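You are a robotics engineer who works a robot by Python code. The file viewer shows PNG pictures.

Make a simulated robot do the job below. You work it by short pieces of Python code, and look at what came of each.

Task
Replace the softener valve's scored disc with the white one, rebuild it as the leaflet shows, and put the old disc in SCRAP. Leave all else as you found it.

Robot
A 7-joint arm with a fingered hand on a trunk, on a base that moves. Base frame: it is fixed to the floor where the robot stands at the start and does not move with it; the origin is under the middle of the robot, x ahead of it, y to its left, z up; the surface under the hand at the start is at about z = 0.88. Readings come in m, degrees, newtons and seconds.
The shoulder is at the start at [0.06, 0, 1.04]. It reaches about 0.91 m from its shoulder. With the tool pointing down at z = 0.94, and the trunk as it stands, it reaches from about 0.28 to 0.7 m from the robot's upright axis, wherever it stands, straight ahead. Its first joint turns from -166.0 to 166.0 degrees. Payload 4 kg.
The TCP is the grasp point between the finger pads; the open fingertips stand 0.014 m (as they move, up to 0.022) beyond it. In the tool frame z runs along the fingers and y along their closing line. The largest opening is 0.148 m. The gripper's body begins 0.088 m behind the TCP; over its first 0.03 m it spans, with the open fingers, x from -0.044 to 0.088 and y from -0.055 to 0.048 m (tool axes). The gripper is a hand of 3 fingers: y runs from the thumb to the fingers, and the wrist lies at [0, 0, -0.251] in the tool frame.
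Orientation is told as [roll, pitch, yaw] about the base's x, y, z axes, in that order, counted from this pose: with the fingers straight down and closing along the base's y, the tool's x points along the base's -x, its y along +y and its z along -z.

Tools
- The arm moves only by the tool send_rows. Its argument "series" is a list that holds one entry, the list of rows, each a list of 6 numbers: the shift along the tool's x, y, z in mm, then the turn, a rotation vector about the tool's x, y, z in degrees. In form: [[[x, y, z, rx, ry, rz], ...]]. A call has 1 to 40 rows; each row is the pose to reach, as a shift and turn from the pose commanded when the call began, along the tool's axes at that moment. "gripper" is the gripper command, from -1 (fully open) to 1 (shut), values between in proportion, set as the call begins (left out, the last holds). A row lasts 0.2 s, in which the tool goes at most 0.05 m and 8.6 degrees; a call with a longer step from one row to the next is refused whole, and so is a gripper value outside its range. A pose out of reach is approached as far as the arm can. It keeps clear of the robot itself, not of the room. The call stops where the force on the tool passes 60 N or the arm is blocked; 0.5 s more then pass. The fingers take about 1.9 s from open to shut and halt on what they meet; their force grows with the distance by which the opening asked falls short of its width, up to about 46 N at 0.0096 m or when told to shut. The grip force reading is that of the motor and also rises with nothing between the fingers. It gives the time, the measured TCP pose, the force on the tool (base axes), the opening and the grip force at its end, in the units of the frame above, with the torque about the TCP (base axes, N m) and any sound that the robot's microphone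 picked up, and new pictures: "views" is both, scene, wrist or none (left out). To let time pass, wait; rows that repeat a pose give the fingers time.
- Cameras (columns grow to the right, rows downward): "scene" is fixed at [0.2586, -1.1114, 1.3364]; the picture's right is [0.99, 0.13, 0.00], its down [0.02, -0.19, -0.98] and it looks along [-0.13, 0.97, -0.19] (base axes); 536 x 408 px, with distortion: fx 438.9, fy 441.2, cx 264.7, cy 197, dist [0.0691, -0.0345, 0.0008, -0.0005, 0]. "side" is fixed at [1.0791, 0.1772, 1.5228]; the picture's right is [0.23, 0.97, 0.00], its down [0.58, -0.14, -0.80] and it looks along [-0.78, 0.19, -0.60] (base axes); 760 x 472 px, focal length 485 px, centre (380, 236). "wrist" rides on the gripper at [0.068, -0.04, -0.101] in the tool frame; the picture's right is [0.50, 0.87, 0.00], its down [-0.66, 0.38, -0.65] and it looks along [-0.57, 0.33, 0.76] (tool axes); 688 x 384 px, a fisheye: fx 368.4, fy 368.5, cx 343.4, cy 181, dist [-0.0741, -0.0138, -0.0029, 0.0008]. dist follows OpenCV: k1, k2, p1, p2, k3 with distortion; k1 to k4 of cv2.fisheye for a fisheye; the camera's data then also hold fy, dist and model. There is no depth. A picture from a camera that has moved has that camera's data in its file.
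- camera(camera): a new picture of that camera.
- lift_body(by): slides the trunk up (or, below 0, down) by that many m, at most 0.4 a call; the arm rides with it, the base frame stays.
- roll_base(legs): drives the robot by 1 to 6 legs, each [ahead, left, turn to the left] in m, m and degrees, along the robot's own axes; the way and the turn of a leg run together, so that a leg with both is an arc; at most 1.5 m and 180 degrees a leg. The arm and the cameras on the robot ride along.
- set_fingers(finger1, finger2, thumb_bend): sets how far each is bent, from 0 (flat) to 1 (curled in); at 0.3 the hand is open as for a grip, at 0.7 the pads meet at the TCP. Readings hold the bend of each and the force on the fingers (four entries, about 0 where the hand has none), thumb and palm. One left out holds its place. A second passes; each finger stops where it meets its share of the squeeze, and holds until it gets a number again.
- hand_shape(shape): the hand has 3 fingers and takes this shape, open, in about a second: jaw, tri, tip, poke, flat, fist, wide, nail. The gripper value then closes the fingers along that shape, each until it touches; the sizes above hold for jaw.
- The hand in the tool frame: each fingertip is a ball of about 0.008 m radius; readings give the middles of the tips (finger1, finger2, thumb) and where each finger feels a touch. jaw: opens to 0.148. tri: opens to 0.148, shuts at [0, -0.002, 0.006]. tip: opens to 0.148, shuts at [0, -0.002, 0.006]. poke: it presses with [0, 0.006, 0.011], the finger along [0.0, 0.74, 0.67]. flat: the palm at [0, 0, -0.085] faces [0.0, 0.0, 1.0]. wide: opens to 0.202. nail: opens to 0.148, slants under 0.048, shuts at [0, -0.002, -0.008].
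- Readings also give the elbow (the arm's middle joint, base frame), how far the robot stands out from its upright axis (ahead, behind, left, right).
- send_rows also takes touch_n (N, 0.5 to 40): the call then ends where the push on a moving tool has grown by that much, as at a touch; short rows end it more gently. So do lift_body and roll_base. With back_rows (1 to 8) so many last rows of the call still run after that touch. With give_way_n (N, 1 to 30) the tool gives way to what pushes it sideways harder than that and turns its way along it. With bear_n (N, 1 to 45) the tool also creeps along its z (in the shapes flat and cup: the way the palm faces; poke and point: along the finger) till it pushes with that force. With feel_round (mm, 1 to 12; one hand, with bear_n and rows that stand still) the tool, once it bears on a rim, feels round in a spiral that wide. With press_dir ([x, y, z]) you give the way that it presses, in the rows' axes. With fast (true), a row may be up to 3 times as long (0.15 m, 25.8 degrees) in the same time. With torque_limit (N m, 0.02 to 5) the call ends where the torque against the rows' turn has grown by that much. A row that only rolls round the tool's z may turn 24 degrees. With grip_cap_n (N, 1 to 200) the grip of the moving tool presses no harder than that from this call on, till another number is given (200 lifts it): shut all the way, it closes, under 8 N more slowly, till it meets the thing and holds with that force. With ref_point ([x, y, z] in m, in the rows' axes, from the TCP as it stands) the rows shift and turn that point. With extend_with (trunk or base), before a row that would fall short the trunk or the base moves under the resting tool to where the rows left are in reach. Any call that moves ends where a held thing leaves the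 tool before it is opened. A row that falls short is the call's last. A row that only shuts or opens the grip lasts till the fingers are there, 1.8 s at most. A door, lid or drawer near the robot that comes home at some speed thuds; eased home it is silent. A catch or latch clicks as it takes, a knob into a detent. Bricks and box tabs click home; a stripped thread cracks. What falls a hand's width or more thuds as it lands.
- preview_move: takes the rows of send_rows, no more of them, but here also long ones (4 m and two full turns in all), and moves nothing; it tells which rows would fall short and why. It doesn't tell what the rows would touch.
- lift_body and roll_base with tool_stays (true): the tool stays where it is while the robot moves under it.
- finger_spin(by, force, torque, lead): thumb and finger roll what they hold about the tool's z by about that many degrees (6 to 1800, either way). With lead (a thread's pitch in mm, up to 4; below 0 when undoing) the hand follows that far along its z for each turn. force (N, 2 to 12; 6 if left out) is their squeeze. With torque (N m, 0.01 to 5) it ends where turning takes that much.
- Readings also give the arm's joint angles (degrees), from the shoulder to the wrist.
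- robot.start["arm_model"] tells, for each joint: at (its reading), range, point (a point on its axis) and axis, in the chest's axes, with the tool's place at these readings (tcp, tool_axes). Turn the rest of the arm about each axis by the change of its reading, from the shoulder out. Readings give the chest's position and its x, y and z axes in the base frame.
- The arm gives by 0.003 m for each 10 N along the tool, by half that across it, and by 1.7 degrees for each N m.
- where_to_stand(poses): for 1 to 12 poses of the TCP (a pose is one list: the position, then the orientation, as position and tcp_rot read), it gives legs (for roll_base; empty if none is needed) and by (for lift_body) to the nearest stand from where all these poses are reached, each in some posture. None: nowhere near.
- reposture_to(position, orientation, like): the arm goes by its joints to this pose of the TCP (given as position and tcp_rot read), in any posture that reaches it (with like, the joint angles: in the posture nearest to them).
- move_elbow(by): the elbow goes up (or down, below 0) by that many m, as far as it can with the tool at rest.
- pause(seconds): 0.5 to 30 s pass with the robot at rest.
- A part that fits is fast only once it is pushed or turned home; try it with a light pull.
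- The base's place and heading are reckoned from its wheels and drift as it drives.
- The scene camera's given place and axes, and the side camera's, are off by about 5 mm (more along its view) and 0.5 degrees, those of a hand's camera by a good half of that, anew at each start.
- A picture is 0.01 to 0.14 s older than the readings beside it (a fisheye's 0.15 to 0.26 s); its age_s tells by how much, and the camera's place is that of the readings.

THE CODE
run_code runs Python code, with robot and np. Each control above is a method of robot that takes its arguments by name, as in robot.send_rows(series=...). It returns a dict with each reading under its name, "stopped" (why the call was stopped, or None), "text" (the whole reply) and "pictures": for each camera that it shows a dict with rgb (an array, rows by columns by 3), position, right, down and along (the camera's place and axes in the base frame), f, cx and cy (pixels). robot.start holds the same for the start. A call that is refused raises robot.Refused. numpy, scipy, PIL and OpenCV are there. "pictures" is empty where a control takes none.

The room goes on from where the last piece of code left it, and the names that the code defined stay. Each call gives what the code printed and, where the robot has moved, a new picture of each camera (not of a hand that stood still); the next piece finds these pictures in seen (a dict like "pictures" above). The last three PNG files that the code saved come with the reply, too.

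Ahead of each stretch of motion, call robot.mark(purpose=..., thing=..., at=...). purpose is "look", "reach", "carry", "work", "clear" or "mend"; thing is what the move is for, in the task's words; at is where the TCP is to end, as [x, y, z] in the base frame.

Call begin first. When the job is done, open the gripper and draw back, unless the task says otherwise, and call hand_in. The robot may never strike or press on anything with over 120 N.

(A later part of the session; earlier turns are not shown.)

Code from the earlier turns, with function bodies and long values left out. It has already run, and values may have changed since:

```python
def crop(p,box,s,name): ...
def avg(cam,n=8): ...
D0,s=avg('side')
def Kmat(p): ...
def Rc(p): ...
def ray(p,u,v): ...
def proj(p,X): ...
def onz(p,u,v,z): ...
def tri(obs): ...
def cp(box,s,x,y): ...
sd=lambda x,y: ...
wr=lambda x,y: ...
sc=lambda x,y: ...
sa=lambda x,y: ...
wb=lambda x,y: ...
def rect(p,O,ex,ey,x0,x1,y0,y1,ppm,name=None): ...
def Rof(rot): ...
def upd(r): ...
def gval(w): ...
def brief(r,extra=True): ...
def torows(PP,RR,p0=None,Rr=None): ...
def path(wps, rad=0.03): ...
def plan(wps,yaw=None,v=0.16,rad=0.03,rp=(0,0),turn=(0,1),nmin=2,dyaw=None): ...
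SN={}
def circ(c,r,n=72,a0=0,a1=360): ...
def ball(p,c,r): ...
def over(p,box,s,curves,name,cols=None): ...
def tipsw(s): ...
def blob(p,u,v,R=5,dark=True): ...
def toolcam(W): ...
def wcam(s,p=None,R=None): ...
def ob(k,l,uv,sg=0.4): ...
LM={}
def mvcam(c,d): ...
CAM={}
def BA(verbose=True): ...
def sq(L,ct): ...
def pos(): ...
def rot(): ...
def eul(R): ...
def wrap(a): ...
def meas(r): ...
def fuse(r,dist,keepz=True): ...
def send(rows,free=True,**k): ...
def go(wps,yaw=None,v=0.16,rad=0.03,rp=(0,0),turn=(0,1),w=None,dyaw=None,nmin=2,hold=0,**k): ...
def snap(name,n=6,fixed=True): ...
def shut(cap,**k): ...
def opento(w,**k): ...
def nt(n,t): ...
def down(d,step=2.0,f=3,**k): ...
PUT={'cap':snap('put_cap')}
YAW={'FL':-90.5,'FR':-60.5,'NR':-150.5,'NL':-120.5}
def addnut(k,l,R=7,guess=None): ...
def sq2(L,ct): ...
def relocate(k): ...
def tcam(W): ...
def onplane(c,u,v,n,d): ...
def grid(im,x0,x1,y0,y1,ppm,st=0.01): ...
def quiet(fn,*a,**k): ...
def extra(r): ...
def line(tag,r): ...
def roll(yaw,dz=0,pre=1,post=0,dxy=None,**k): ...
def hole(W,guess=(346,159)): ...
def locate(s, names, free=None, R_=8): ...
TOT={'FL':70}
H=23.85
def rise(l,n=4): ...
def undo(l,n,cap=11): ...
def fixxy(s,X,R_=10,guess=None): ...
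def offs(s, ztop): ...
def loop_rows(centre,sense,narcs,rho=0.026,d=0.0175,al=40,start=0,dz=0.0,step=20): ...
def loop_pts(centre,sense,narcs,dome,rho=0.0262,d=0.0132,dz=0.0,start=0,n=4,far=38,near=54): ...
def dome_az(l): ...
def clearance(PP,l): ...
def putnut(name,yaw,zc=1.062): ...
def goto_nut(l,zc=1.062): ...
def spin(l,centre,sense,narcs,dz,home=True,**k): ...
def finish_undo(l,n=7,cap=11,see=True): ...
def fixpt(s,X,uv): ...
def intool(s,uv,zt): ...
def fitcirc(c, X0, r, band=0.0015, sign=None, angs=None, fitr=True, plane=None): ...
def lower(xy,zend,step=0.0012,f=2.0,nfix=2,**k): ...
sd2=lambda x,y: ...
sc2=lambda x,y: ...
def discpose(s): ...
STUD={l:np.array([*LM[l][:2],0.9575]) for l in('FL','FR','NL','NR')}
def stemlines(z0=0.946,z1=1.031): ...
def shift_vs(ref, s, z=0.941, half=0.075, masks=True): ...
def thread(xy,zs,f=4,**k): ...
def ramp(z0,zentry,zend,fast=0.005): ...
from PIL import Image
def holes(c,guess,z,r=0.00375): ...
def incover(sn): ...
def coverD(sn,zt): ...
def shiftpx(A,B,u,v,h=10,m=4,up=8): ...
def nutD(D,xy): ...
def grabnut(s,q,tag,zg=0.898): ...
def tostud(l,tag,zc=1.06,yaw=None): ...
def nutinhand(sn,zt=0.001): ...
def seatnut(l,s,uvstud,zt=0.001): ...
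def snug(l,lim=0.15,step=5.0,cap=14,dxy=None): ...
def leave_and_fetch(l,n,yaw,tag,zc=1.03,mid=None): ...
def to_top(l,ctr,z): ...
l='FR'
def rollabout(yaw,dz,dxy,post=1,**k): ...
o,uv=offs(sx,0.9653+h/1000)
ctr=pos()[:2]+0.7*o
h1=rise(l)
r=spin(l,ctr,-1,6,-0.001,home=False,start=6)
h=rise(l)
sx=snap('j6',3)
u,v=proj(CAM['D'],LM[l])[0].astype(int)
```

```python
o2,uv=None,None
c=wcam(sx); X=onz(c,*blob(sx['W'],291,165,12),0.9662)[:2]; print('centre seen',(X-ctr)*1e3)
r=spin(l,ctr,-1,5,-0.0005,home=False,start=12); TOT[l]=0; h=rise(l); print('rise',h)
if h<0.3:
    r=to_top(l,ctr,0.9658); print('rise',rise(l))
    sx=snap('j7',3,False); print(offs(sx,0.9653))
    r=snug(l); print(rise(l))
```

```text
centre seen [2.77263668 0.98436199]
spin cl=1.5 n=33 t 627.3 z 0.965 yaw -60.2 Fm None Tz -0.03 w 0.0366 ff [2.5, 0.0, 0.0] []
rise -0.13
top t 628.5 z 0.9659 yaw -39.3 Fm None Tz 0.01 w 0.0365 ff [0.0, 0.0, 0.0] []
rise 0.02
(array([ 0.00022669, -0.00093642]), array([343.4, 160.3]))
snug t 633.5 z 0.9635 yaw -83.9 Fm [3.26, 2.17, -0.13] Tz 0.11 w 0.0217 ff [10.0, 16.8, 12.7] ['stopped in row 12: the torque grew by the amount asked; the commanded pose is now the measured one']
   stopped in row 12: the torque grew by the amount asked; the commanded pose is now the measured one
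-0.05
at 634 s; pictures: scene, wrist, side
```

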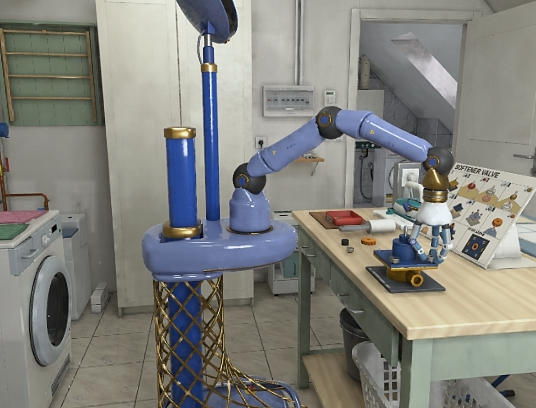

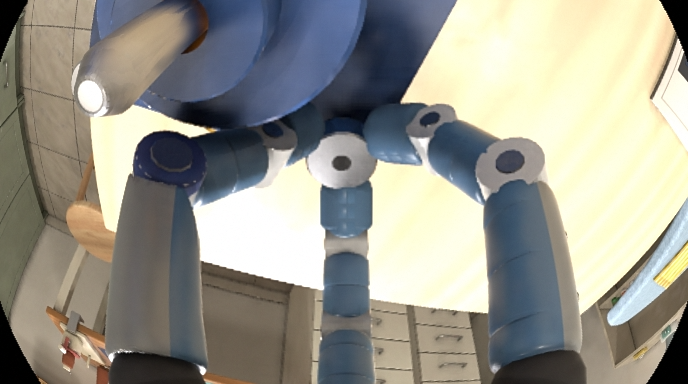

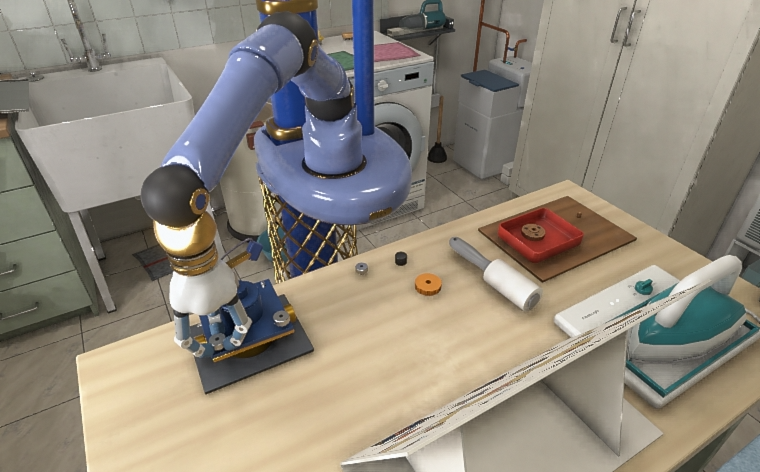

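```python
s,q=leave_and_fetch('FR','n4',-30,'m0',zc=1.074)
sx=grabnut(s,q,'m1'); ZT=pos()[2]-0.8968
l='NL'
s=tostud(l,'m2',zc=1.035)
print(ZT,nutinhand(s,ZT), proj(wcam(s),STUD[l]))
over(wcam(s),(305,70,385,150),10,[np.array([STUD[l]]),circ([*LM[l][:2],0.949],0.00375,24),circ([*LM[l][:2],0.9575],0.002,16)],'b.png')
```

```text
t=635.0 pos=[0.5461, 0.0537, 0.9647] rot=[0.1, 0.2, -84.0] F=[-0.3, -0.1, 0.4] T=[0.03, -0.01, 0.0] w=0.0362 gf=0.1 ff=[0.0, 0.0, 0.0, 0.0, 0.1, 0.1] j7=-39.5 stopped=None
   | mean force: [0.98, 0.24, 0.26]
   | joints allow a turn about the tool's z of: [230.0, -150.0]
   est [0.5465 0.0527 0.9648] [  0.2   0.2 -83.9] meas-est mm [0.1 1.1 0.9]
final rise FR 0.03
t=639.0 pos=[0.3515, 0.3137, 0.9234] rot=[-0.2, 0.3, -30.1] F=[0.5, -0.6, -0.1] T=[0.0, -0.01, 0.01] w=0.0366 gf=0.0 ff=[0.1, 0.0, 0.1, 0.0, 0.0, 0.0] j7=-61.2 stopped=None
   | mean force: [0.22, 0.38, -0.3]
   | joints allow a turn about the tool's z of: [290.0, -170.0]
   est [0.3522 0.3134 0.9242] [ -0.1   0.1 -30. ] meas-est mm [-0.7  0.1  0.1]
nut off mm [2.3 0.3]
t=640.1 pos=[0.3565, 0.315, 0.8989] rot=[-0.2, 0.3, -30.1] F=[0.4, 0.4, -0.4] T=[0.01, 0.01, 0.04] w=0.0366 gf=0.0 ff=[0.1, 0.0, 0.0, 0.0, 0.0, 0.0] j7=-61.2 stopped=None
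   | joints allow a turn about the tool's z of: [290.0, -170.0]
   est [0.3563 0.3141 0.8986] [ -0.1   0.1 -30.1] meas-est mm [0.3 0.7 0.8]
t=641.4 pos=[0.3565, 0.315, 0.8987] rot=[-0.2, 0.3, -30.1] F=[0.5, -0.1, -0.5] T=[0.02, 0.02, 0.02] w=0.0207 gf=10.9 ff=[8.8, 8.4, 0.0, 0.0, 8.7, 0.0] j7=-61.2 stopped=None
   | mean force: [0.04, -0.07, 0.27]
   | touch: [[0.0108, 0.0065, 0.0047], [-0.0108, 0.0078, 0.0055], [-0.0002, -0.0114, 0.0049]]
   | joints allow a turn about the tool's z of: [290.0, -170.0]
   est [0.3563 0.3141 0.8986] [ -0.1   0.1 -30.1] meas-est mm [0.2 0.7 0.6]
hole uv [349.6 156.8]
t=644.9 pos=[0.4242, 0.1251, 0.9971] rot=[0.1, -0.1, 21.4] F=[0.4, -0.3, 0.3] T=[-0.02, -0.02, 0.0] w=0.0207 gf=11.0 ff=[9.5, 9.7, 0.0, 0.1, 8.7, 0.0] j7=-137.5 stopped=None
   | mean force: [0.18, 0.16, -0.28]
   | touch: [[0.0099, 0.0069, 0.0054], [-0.0106, 0.0089, 0.0052], [-0.0004, -0.0115, 0.0048]]
   | joints allow a turn about the tool's z of: [360.0, -80.0]
   est [0.4244 0.1249 0.9975] [ 0.  -0.  21.4] meas-est mm [0.2 0.3 0.3]
0.0018313170412718183 (array([349.9, 158.2]), array([0.13, 1.32]), np.float64(3.31), array([0.13, 1.43]), np.float64(12.02), array([-0.23,  0.63,  5.23])) [[345.42481649 102.95660362]]
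at 645 s; pictures: scene, wrist, side, b.png
```

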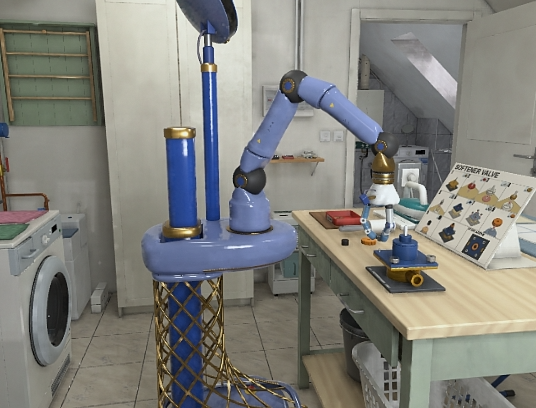

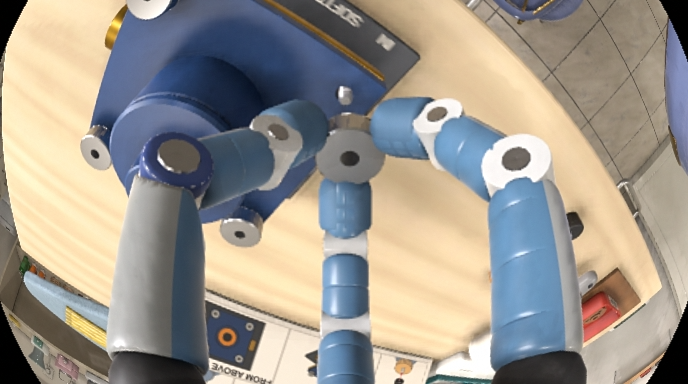

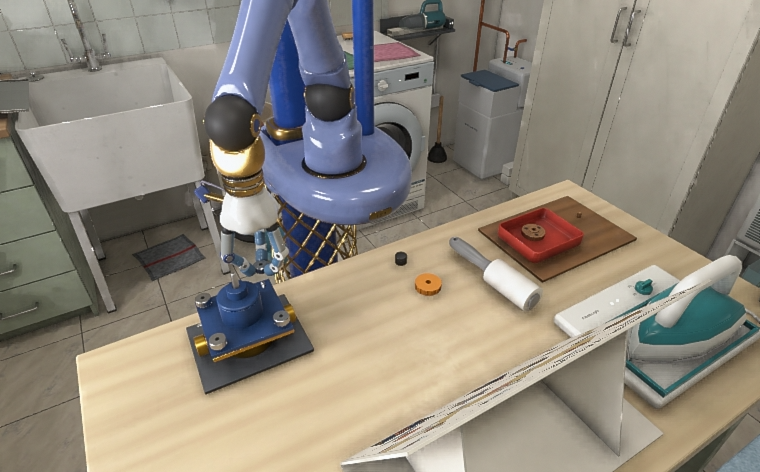

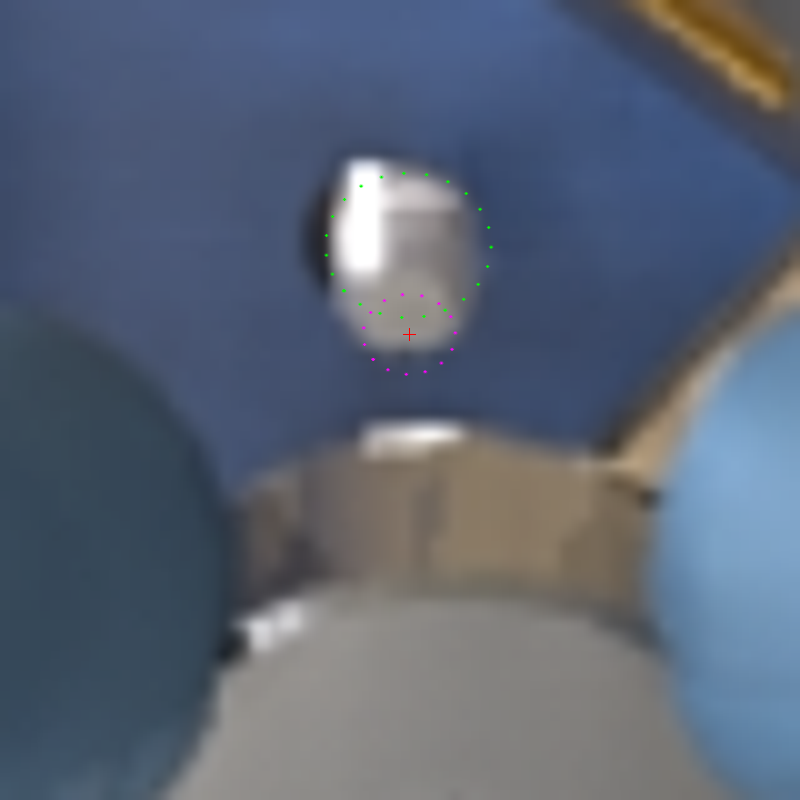

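```python
r=seatnut(l,s,(345.3,101.5),zt=0.0018); assert r['stopped'] and pos()[2]<0.9715
robot.mark(purpose='work',thing='thumb nut',at=[*STUD[l][:2],0.9665])
TOT[l]=1080; print('rise',rise(l))
d=STUD[l][:2]-pos()[:2]; print('hand off',d*1e3)
a=np.radians(YAW[l]-H-rot()[2]); Rz=np.array([[np.cos(a),-np.sin(a)],[np.sin(a),np.cos(a)]]); dxy=d-Rz@d
r=rollabout(YAW[l]-H,-0.0011,dxy,post=2,torque_limit=0.12); line('start',r); print(r['stopped']); print('rise',rise(l))
sx=snap('m3',3); crop(sx['W'],(230,30,460,260),4,'a.png'); o,uv=offs(sx,0.9683); print(o*1e3,uv)
u,v=proj(CAM['D'],LM[l])[0].astype(int); Image.fromarray(np.hstack([D0['rgb'][v-25:v+25,u-25:u+25],sx['D']['rgb'][v-25:v+25,u-25:u+25]])).resize((1200,600),Image.LANCZOS).save('b.png')
```

```text
xy correction mm [0.41 0.6 ]
in hand [0.29 1.42 1.8 ]
t=647.9 pos=[0.4234, 0.1227, 0.9691] rot=[0.1, -0.1, 21.4] F=[-1.1, 0.0, -1.8] T=[0.02, 0.0, 0.03] w=0.0206 gf=10.6 ff=[10.6, 9.5, 0.0, 0.0, 7.5, 0.0] j7=-137.8 stopped=stopped in row 12: the force on the tool changed by as much as was asked; the commanded pose now lies on the row's line, as far along as the tool got
   | touch: [[0.0097, 0.0084, 0.0043], [-0.0111, 0.0073, 0.0054], [0.0006, -0.0099, 0.0049]]
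   | joints allow a turn about the tool's z of: [360.0, -80.0]
   | stopped in row 12: the force on the tool changed by as much as was asked; the commanded pose now lies on the row's line, as far along as the tool got
   est [0.4245 0.1224 0.9701] [ 0.  -0.  21.4] meas-est mm [0. 0. 0.]
rise 3.1
hand off [-0.79103361  1.21535215]
start t 649.5 z 0.9691 yaw -24.2 Fm [-0.27, 0.02, 0.74] Tz 0.01 w 0.021 ff [11.0, 9.9, 7.8] []
None
rise 10.63
[-0.18641618  1.79167246] [351.2 159.1]
at 650 s; pictures: scene, wrist, side, a.png, b.png
```

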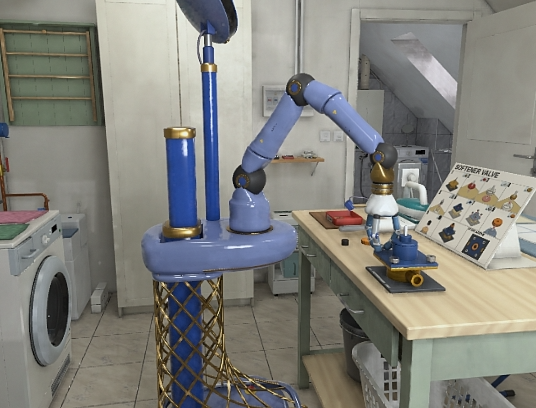

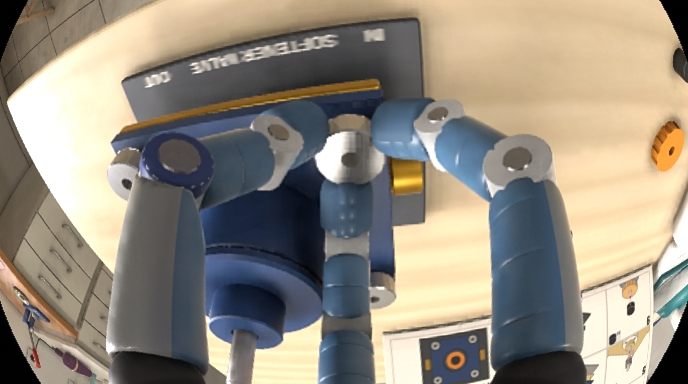

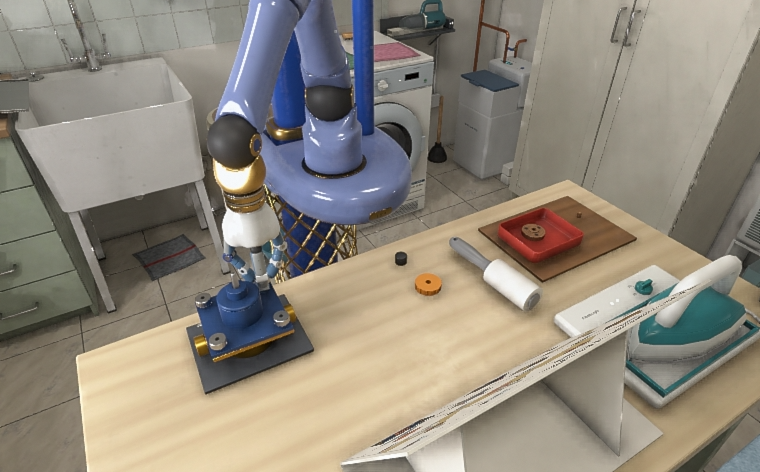

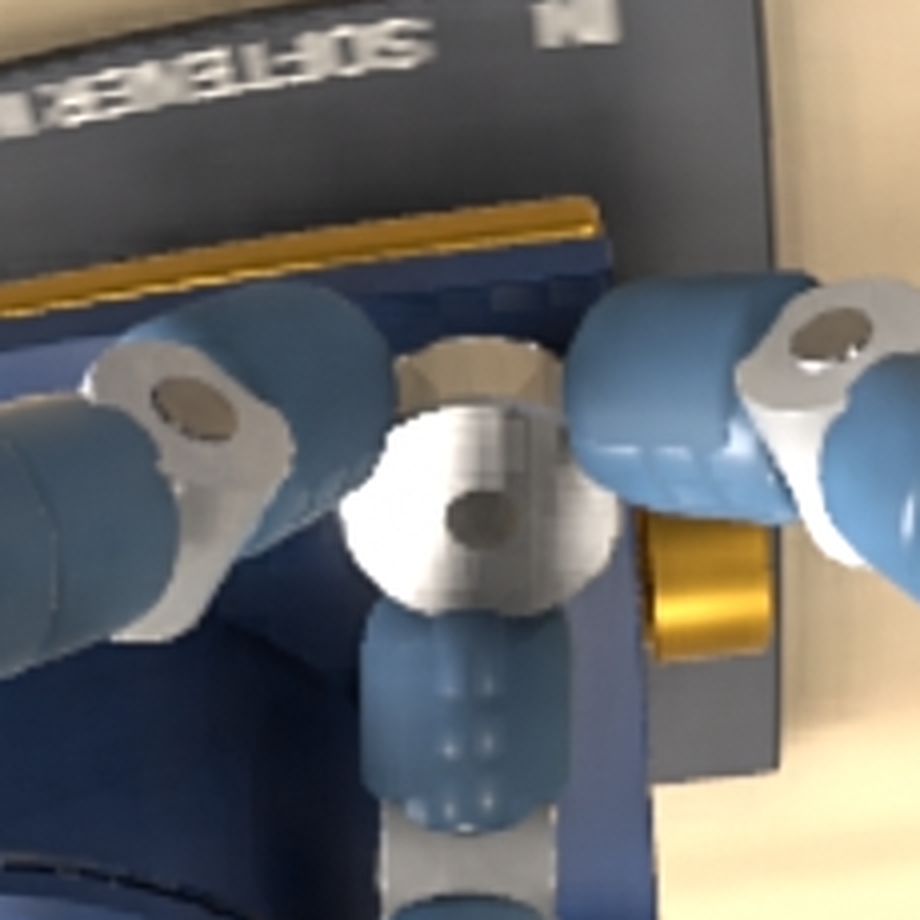

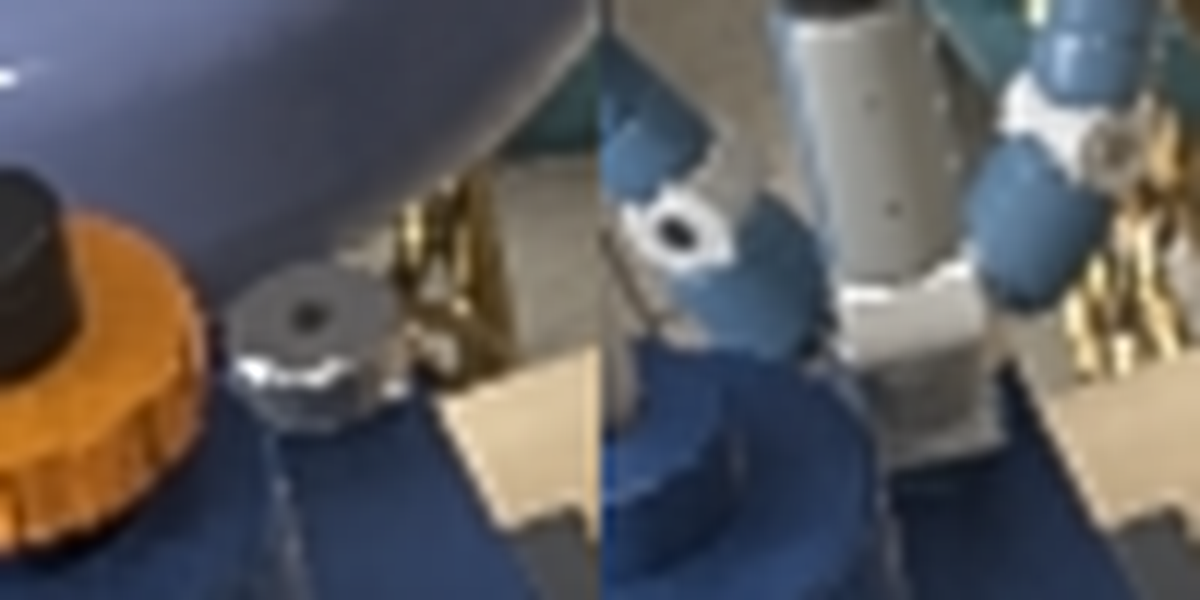

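```python
r=quiet(opento,0.032)
r=rollabout(YAW[l]+H,0.0002,np.array([-0.0002,0.0015]),post=0); line('back',r); print('rise',rise(l))
r=roll(YAW[l]-H,dz=-0.001,pre=1,post=1,gripper=1.0,grip_cap_n=10,torque_limit=0.12); line('turn',r); print(r['stopped'])
r=roll(YAW[l],dz=0.0002,pre=1,post=1,gripper=gval(0.036)); line('open',r); h=rise(l); print('rise',h)
sx=snap('m4',3); o,uv=offs(sx,0.9653+0.0028); print(o*1e3,uv,pos())
crop(sx['W'],(230,30,460,260),4,'a.png')
u,v=proj(CAM['D'],LM[l])[0].astype(int); Image.fromarray(np.hstack([D0['rgb'][v-25:v+25,u-25:u+25],sx['D']['rgb'][v-25:v+25,u-25:u+25]])).resize((1200,600),Image.LANCZOS).save('b.png')
```

```text
back t 652.8 z 0.9676 yaw 23.3 Fm None Tz -0.01 w 0.0328 ff [0.0, 0.1, 0.1] []
rise 2.77
turn t 654.5 z 0.9681 yaw -24.6 Fm None Tz 0.07 w 0.0209 ff [6.9, 8.5, 6.6] []
None
open t 656.3 z 0.9667 yaw -0.4 Fm None Tz 0.0 w 0.0362 ff [0.0, 0.1, 0.1] []
rise 2.83
[0.27176946 0.54755841] [346.9 161. ] [0.42352644 0.12446345 0.96835456]
at 656 s; pictures: scene, wrist, side, a.png, b.png
```

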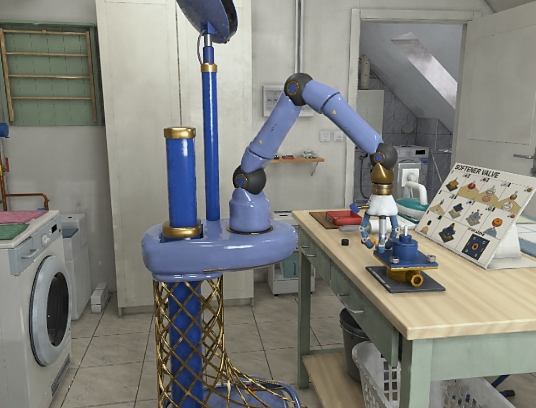

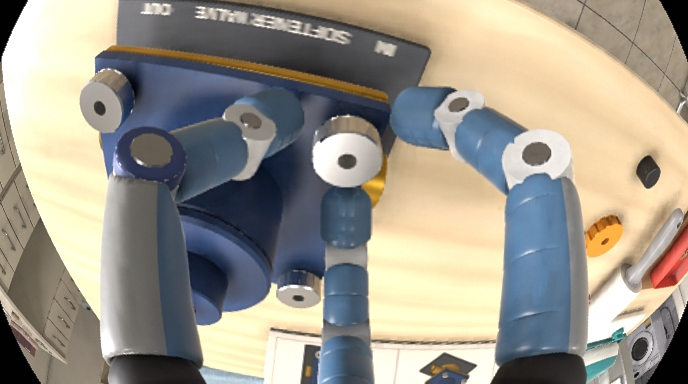

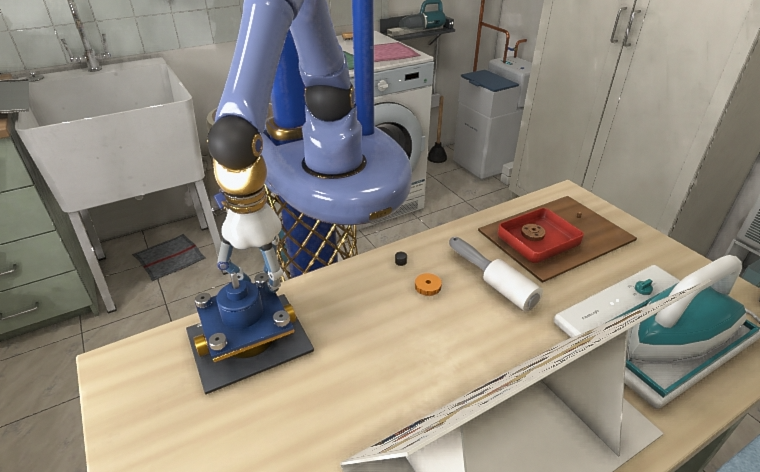

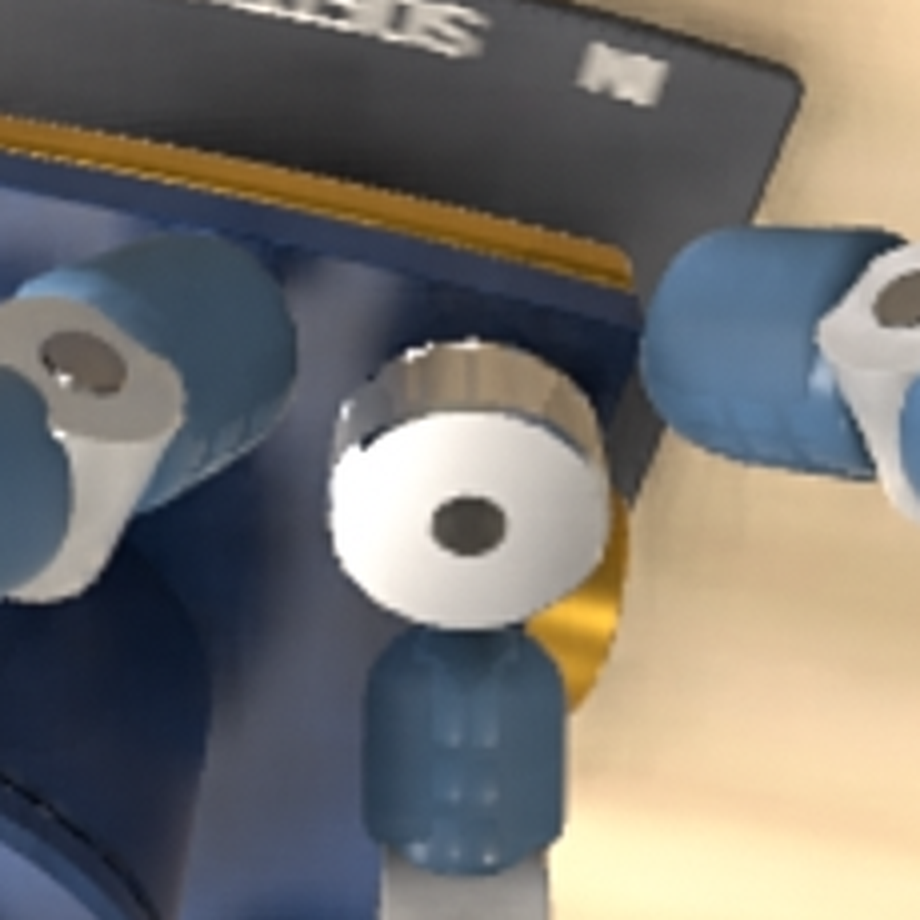

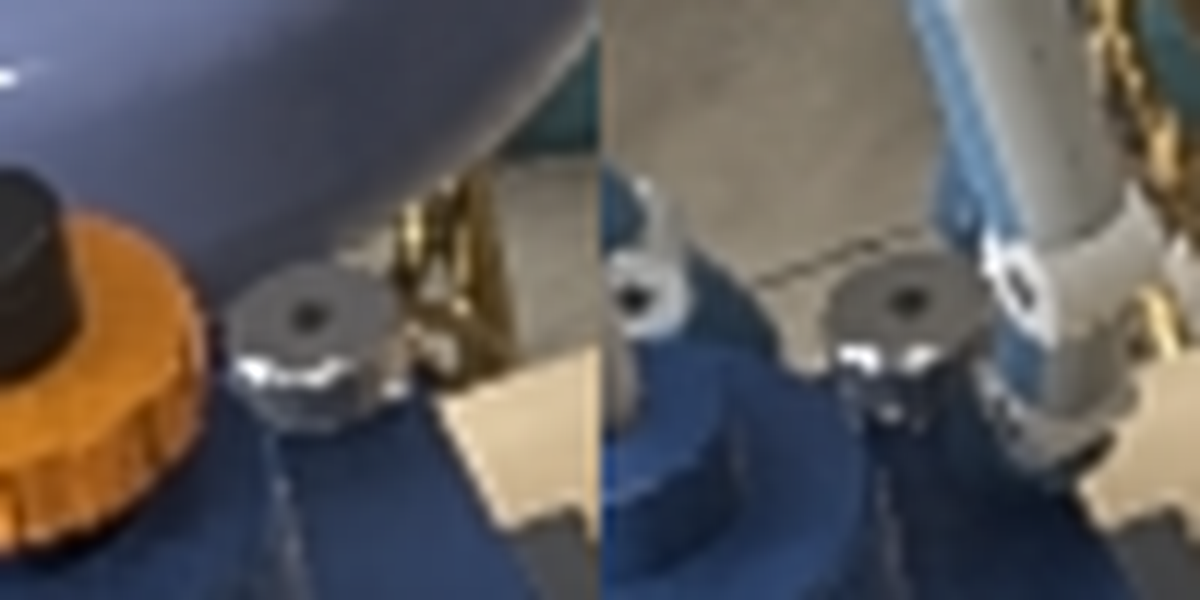

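```python
ctr=pos()[:2]+0.6*o
ims=[]
def dview(l):
    D=avg('side',3)[0]; u,v=proj(CAM['D'],LM[l])[0].astype(int); ims.append(D['rgb'][v-25:v+25,u-25:u+25])
r=spin(l,ctr,-1,6,-0.001,home=False); TOT[l]=620; h1=rise(l); print('rise',h1); dview(l); assert not r['stopped']
if 0.8<h1<2.4:
    r=spin(l,ctr,-1,6,-0.001,home=False,start=6); TOT[l]=200; h=rise(l); print('rise',h); dview(l)
Image.fromarray(np.hstack(ims)).resize((600*len(ims),600),Image.LANCZOS).save('b.png')
```

```text
spin cl=2.1 n=40 t 664.8 z 0.9672 yaw -0.7 Fm None Tz -0.07 w 0.0369 ff [0.1, 0.0, 6.4] []
rise 0.96
spin cl=2.1 n=40 t 673.9 z 0.9657 yaw -0.8 Fm None Tz -0.13 w 0.037 ff [0.1, 0.0, 5.9] []
rise 0.53
at 674 s; pictures: scene, wrist, side, b.png
```

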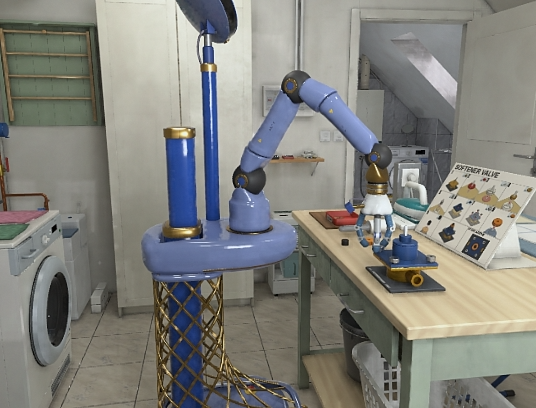

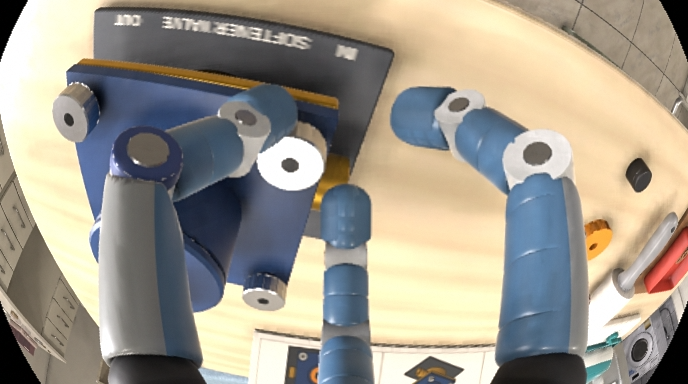

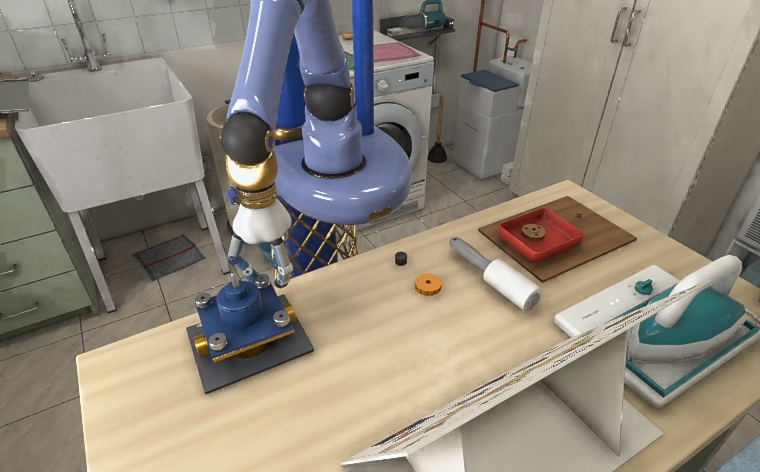

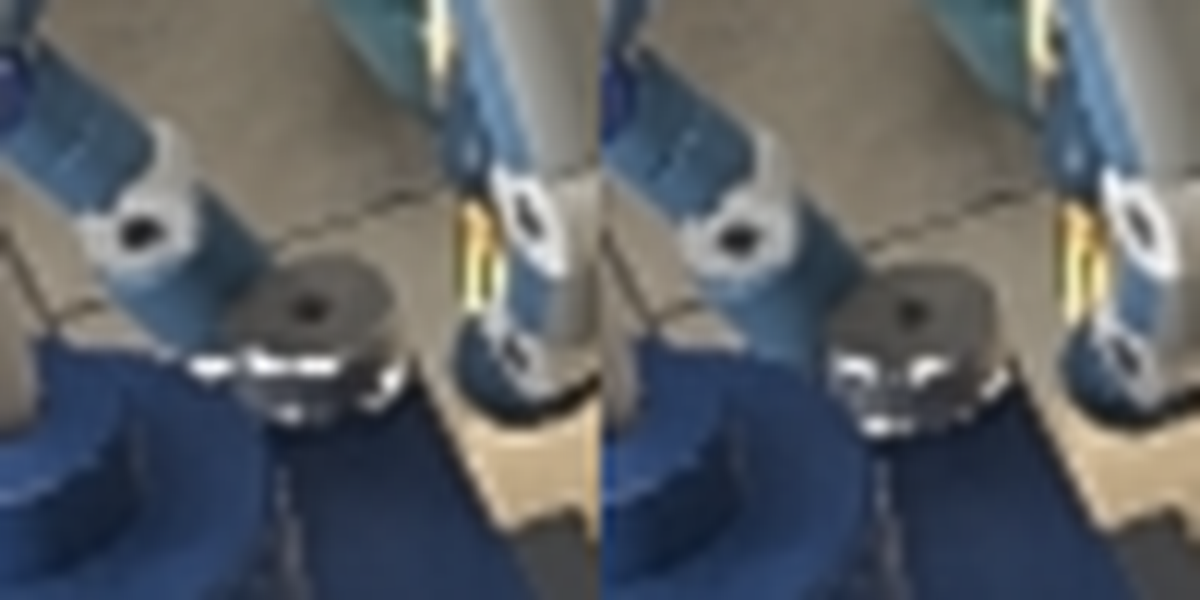

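```python
r=spin(l,ctr,-1,4,-0.0004,home=False,start=12); TOT[l]=0; h=rise(l); print('rise',h)
r=to_top(l,ctr,0.9658); print('rise',rise(l))
sx=snap('m5',3,False); print(offs(sx,0.9653))
r=snug(l)
sx=snap('m6',3); crop(sx['W'],(230,30,460,260),4,'a.png')
```

```text
spin cl=2.1 n=27 t 679.8 z 0.9634 yaw -0.5 Fm None Tz -0.06 w 0.0356 ff [0.0, 2.1, 0.1] []
rise -7.56
top t 681.1 z 0.9651 yaw 20.2 Fm None Tz 0.0 w 0.0359 ff [0.0, 0.0, 0.0] []
rise 0.07
(array([ 0.00075772, -0.00039019]), array([343.6, 159.8]))
snug t 684.7 z 0.9651 yaw -24.2 Fm [-0.56, -0.01, 0.63] Tz 0.04 w 0.0204 ff [11.7, 13.4, 13.2] []
   None
at 685 s; pictures: scene, wrist, side, a.png
```

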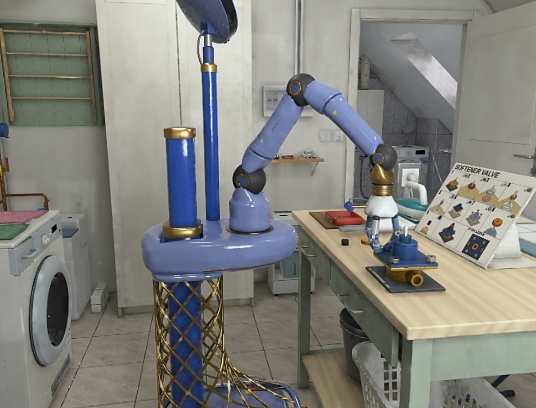

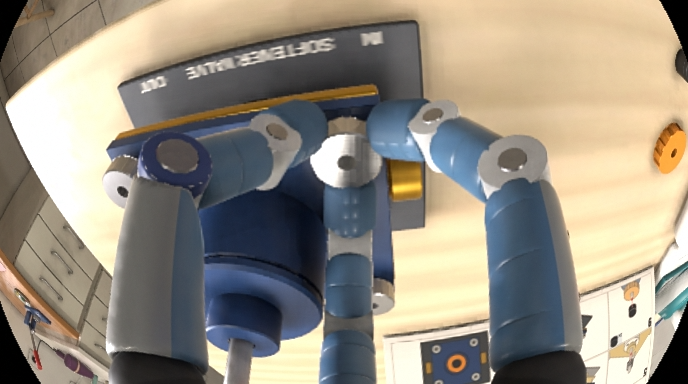

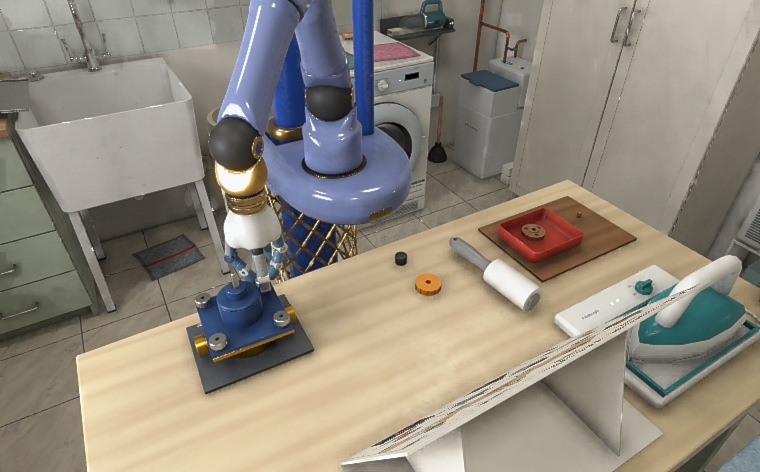

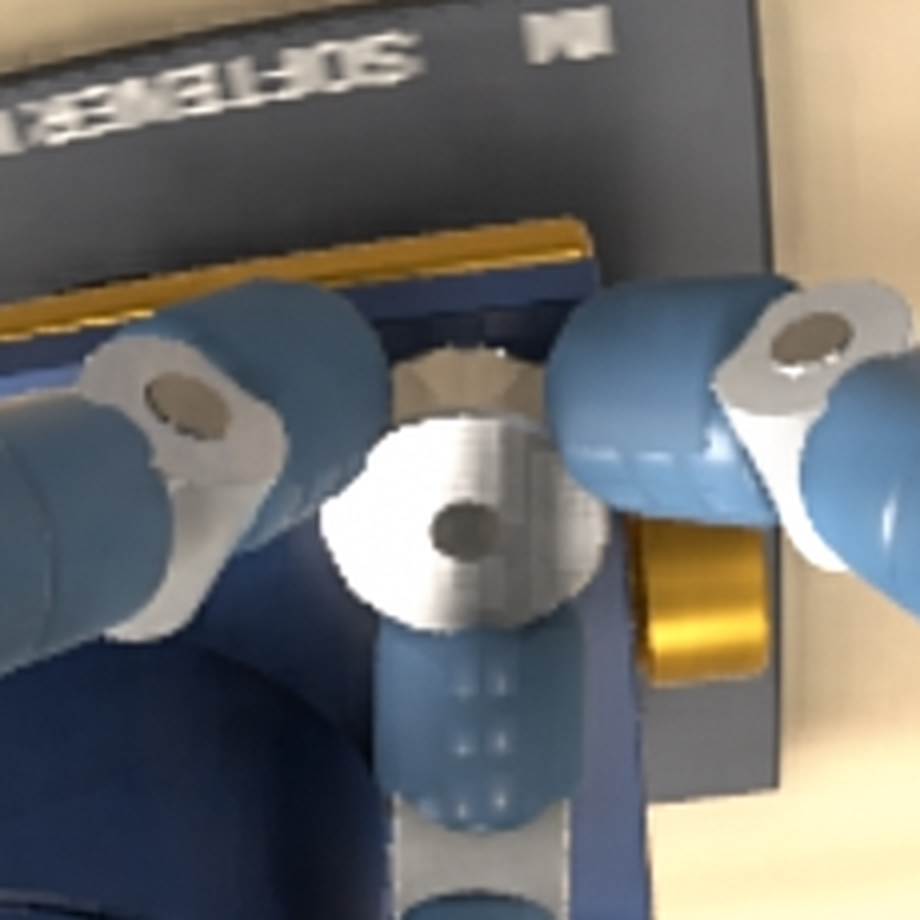

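```python
r=roll(YAW[l]+H,dz=0.0002,pre=1,gripper=gval(0.032)); line('back',r); print('rise',rise(l))
r=snug(l)
sx=snap('m7',3); crop(sx['W'],(230,30,460,260),4,'a.png')
```

```text
back t 686.6 z 0.9644 yaw 23.6 Fm None Tz 0.0 w 0.0325 ff [0.1, 0.1, 0.1] []
rise -0.07
snug t 689.6 z 0.9635 yaw -8.4 Fm None Tz 0.16 w 0.0214 ff [11.6, 15.2, 12.3] ['stopped in row 9: the torque grew by the amount asked; the commanded pose is now the measured one']
   stopped in row 9: the torque grew by the amount asked; the commanded pose is now the measured one
at 690 s; pictures: scene, wrist, side, a.png
```

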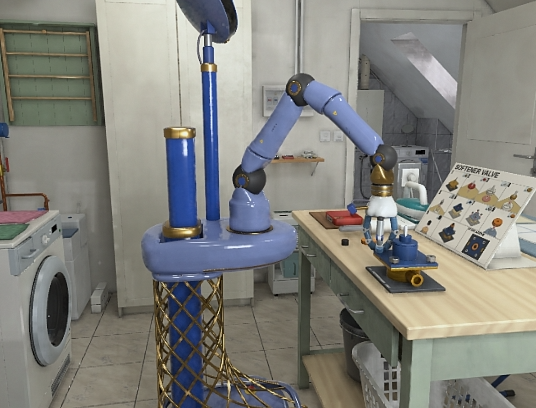

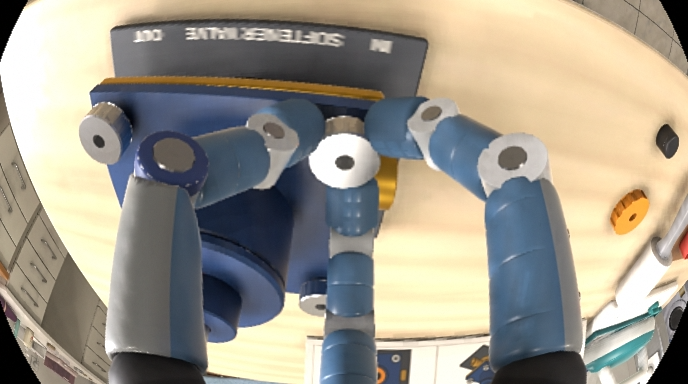

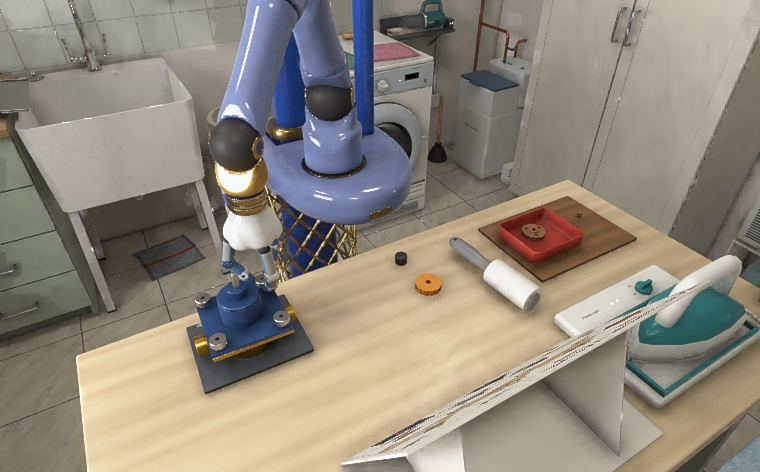

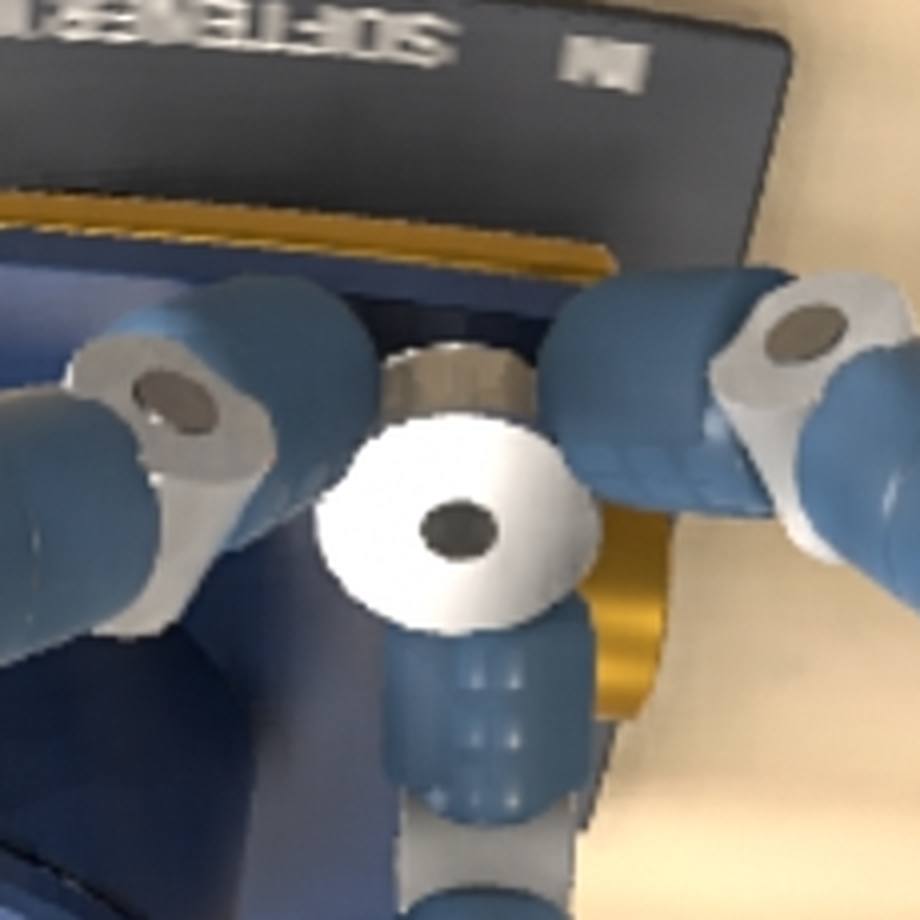

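```python
p=pos()
robot.mark(purpose='clear',thing='thumb nut',at=[*p[:2],1.0])
r=opento(0.036); print('rise',rise('NL'))
D=avg('side',3)[0]; c=CAM['D']; q0=PUT['knob']['pos'][:2]; q=onz(c,*blob(D,*proj(c,[*q0,0.895])[0],4),0.895)[:2]; print(q0,q)
assert np.linalg.norm(q-q0)<0.004
robot.mark(purpose='reach',thing='knob',at=[*q,0.897])
r=go([[*p[:2],1.025],[*(0.4*p[:2]+0.6*q),1.015],[*q,0.97],[*q,0.935]],yaw=-81,v=0.2,rad=[0.025,0.06,0.025],turn=(0.3,0.92),hold=2)
s=snap('n0',5); c=wcam(s)
over(c,(230,30,460,260),4,[circ([*q,0.895],0.0055,24),circ([*q,0.895],0.026)],'a.png')
print([(k,SN[k]['pos'].round(4),SN[k]['r']['grip_width']) for k in ('s7','s8','s9','put_knob','s3','s4','s5','s6','put_cap')])
ims=[SN[k]['W']['rgb'][40:260,240:450] for k in ('s8','s9','put_knob')]
Image.fromarray(np.hstack(ims)).resize((630*2,220*2),Image.LANCZOS).save('b.png')
print([rise(l) for l in ('FL','FR','NL','NR')])
```

```text
t=691.0 pos=[0.423, 0.1245, 0.9635] rot=[0.1, -0.1, -8.7] F=[0.4, -0.4, -1.0] T=[-0.02, 0.01, 0.0] w=0.036 gf=0.1 ff=[0.0, 0.1, 0.1, 0.1, 0.1, 0.1] j7=-110.8 stopped=None
   | mean force: [-0.3, 0.21, 0.25]
   | joints allow a turn about the tool's z of: [330.0, -110.0]
   est [0.4237 0.1248 0.9641] [-0.  -0.2 -8.4] meas-est mm [-0.3 -0.3  0. ]
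rise -0.08
[0.42695704 0.42904534] [0.42824687 0.42864914]
t=695.2 pos=[0.43, 0.4277, 0.9345] rot=[-0.1, -0.2, -81.2] F=[-0.5, 0.1, -0.1] T=[-0.01, -0.02, 0.0] w=0.0363 gf=0.0 ff=[0.0, 0.0, 0.0, 0.0, 0.0, 0.1] j7=1.1 stopped=None
   | mean force: [0.1, -0.07, -0.35]
   | joints allow a turn about the tool's z of: [220.0, -230.0]
   est [0.4298 0.4281 0.9353] [ -0.   -0.1 -81.1] meas-est mm [ 0.7 -0.2  0.1]
[('s7', array([0.4847, 0.0879, 1.0207]), 0.0716), ('s8', array([0.4847, 0.0879, 1.023 ]), 0.0457), ('s9', array([0.4843, 0.0881, 1.0603]), 0.0457), ('put_knob', array([0.427 , 0.429 , 0.8956]), 0.0726), ('s3', array([0.4848, 0.0883, 1.0399]), 0.0422), ('s4', array([0.4848, 0.0883, 1.0399]), 0.0204), ('s5', array([0.4847, 0.0883, 1.0621]), 0.0203), ('s6', array([0.3413, 0.3976, 0.8964]), 0.0209), ('put_cap', array([0.3413, 0.3976, 0.8964]), 0.0419)]
[-0.05, -0.01, -0.09, -0.04]
at 695 s; pictures: scene, wrist, side, a.png, b.png
```

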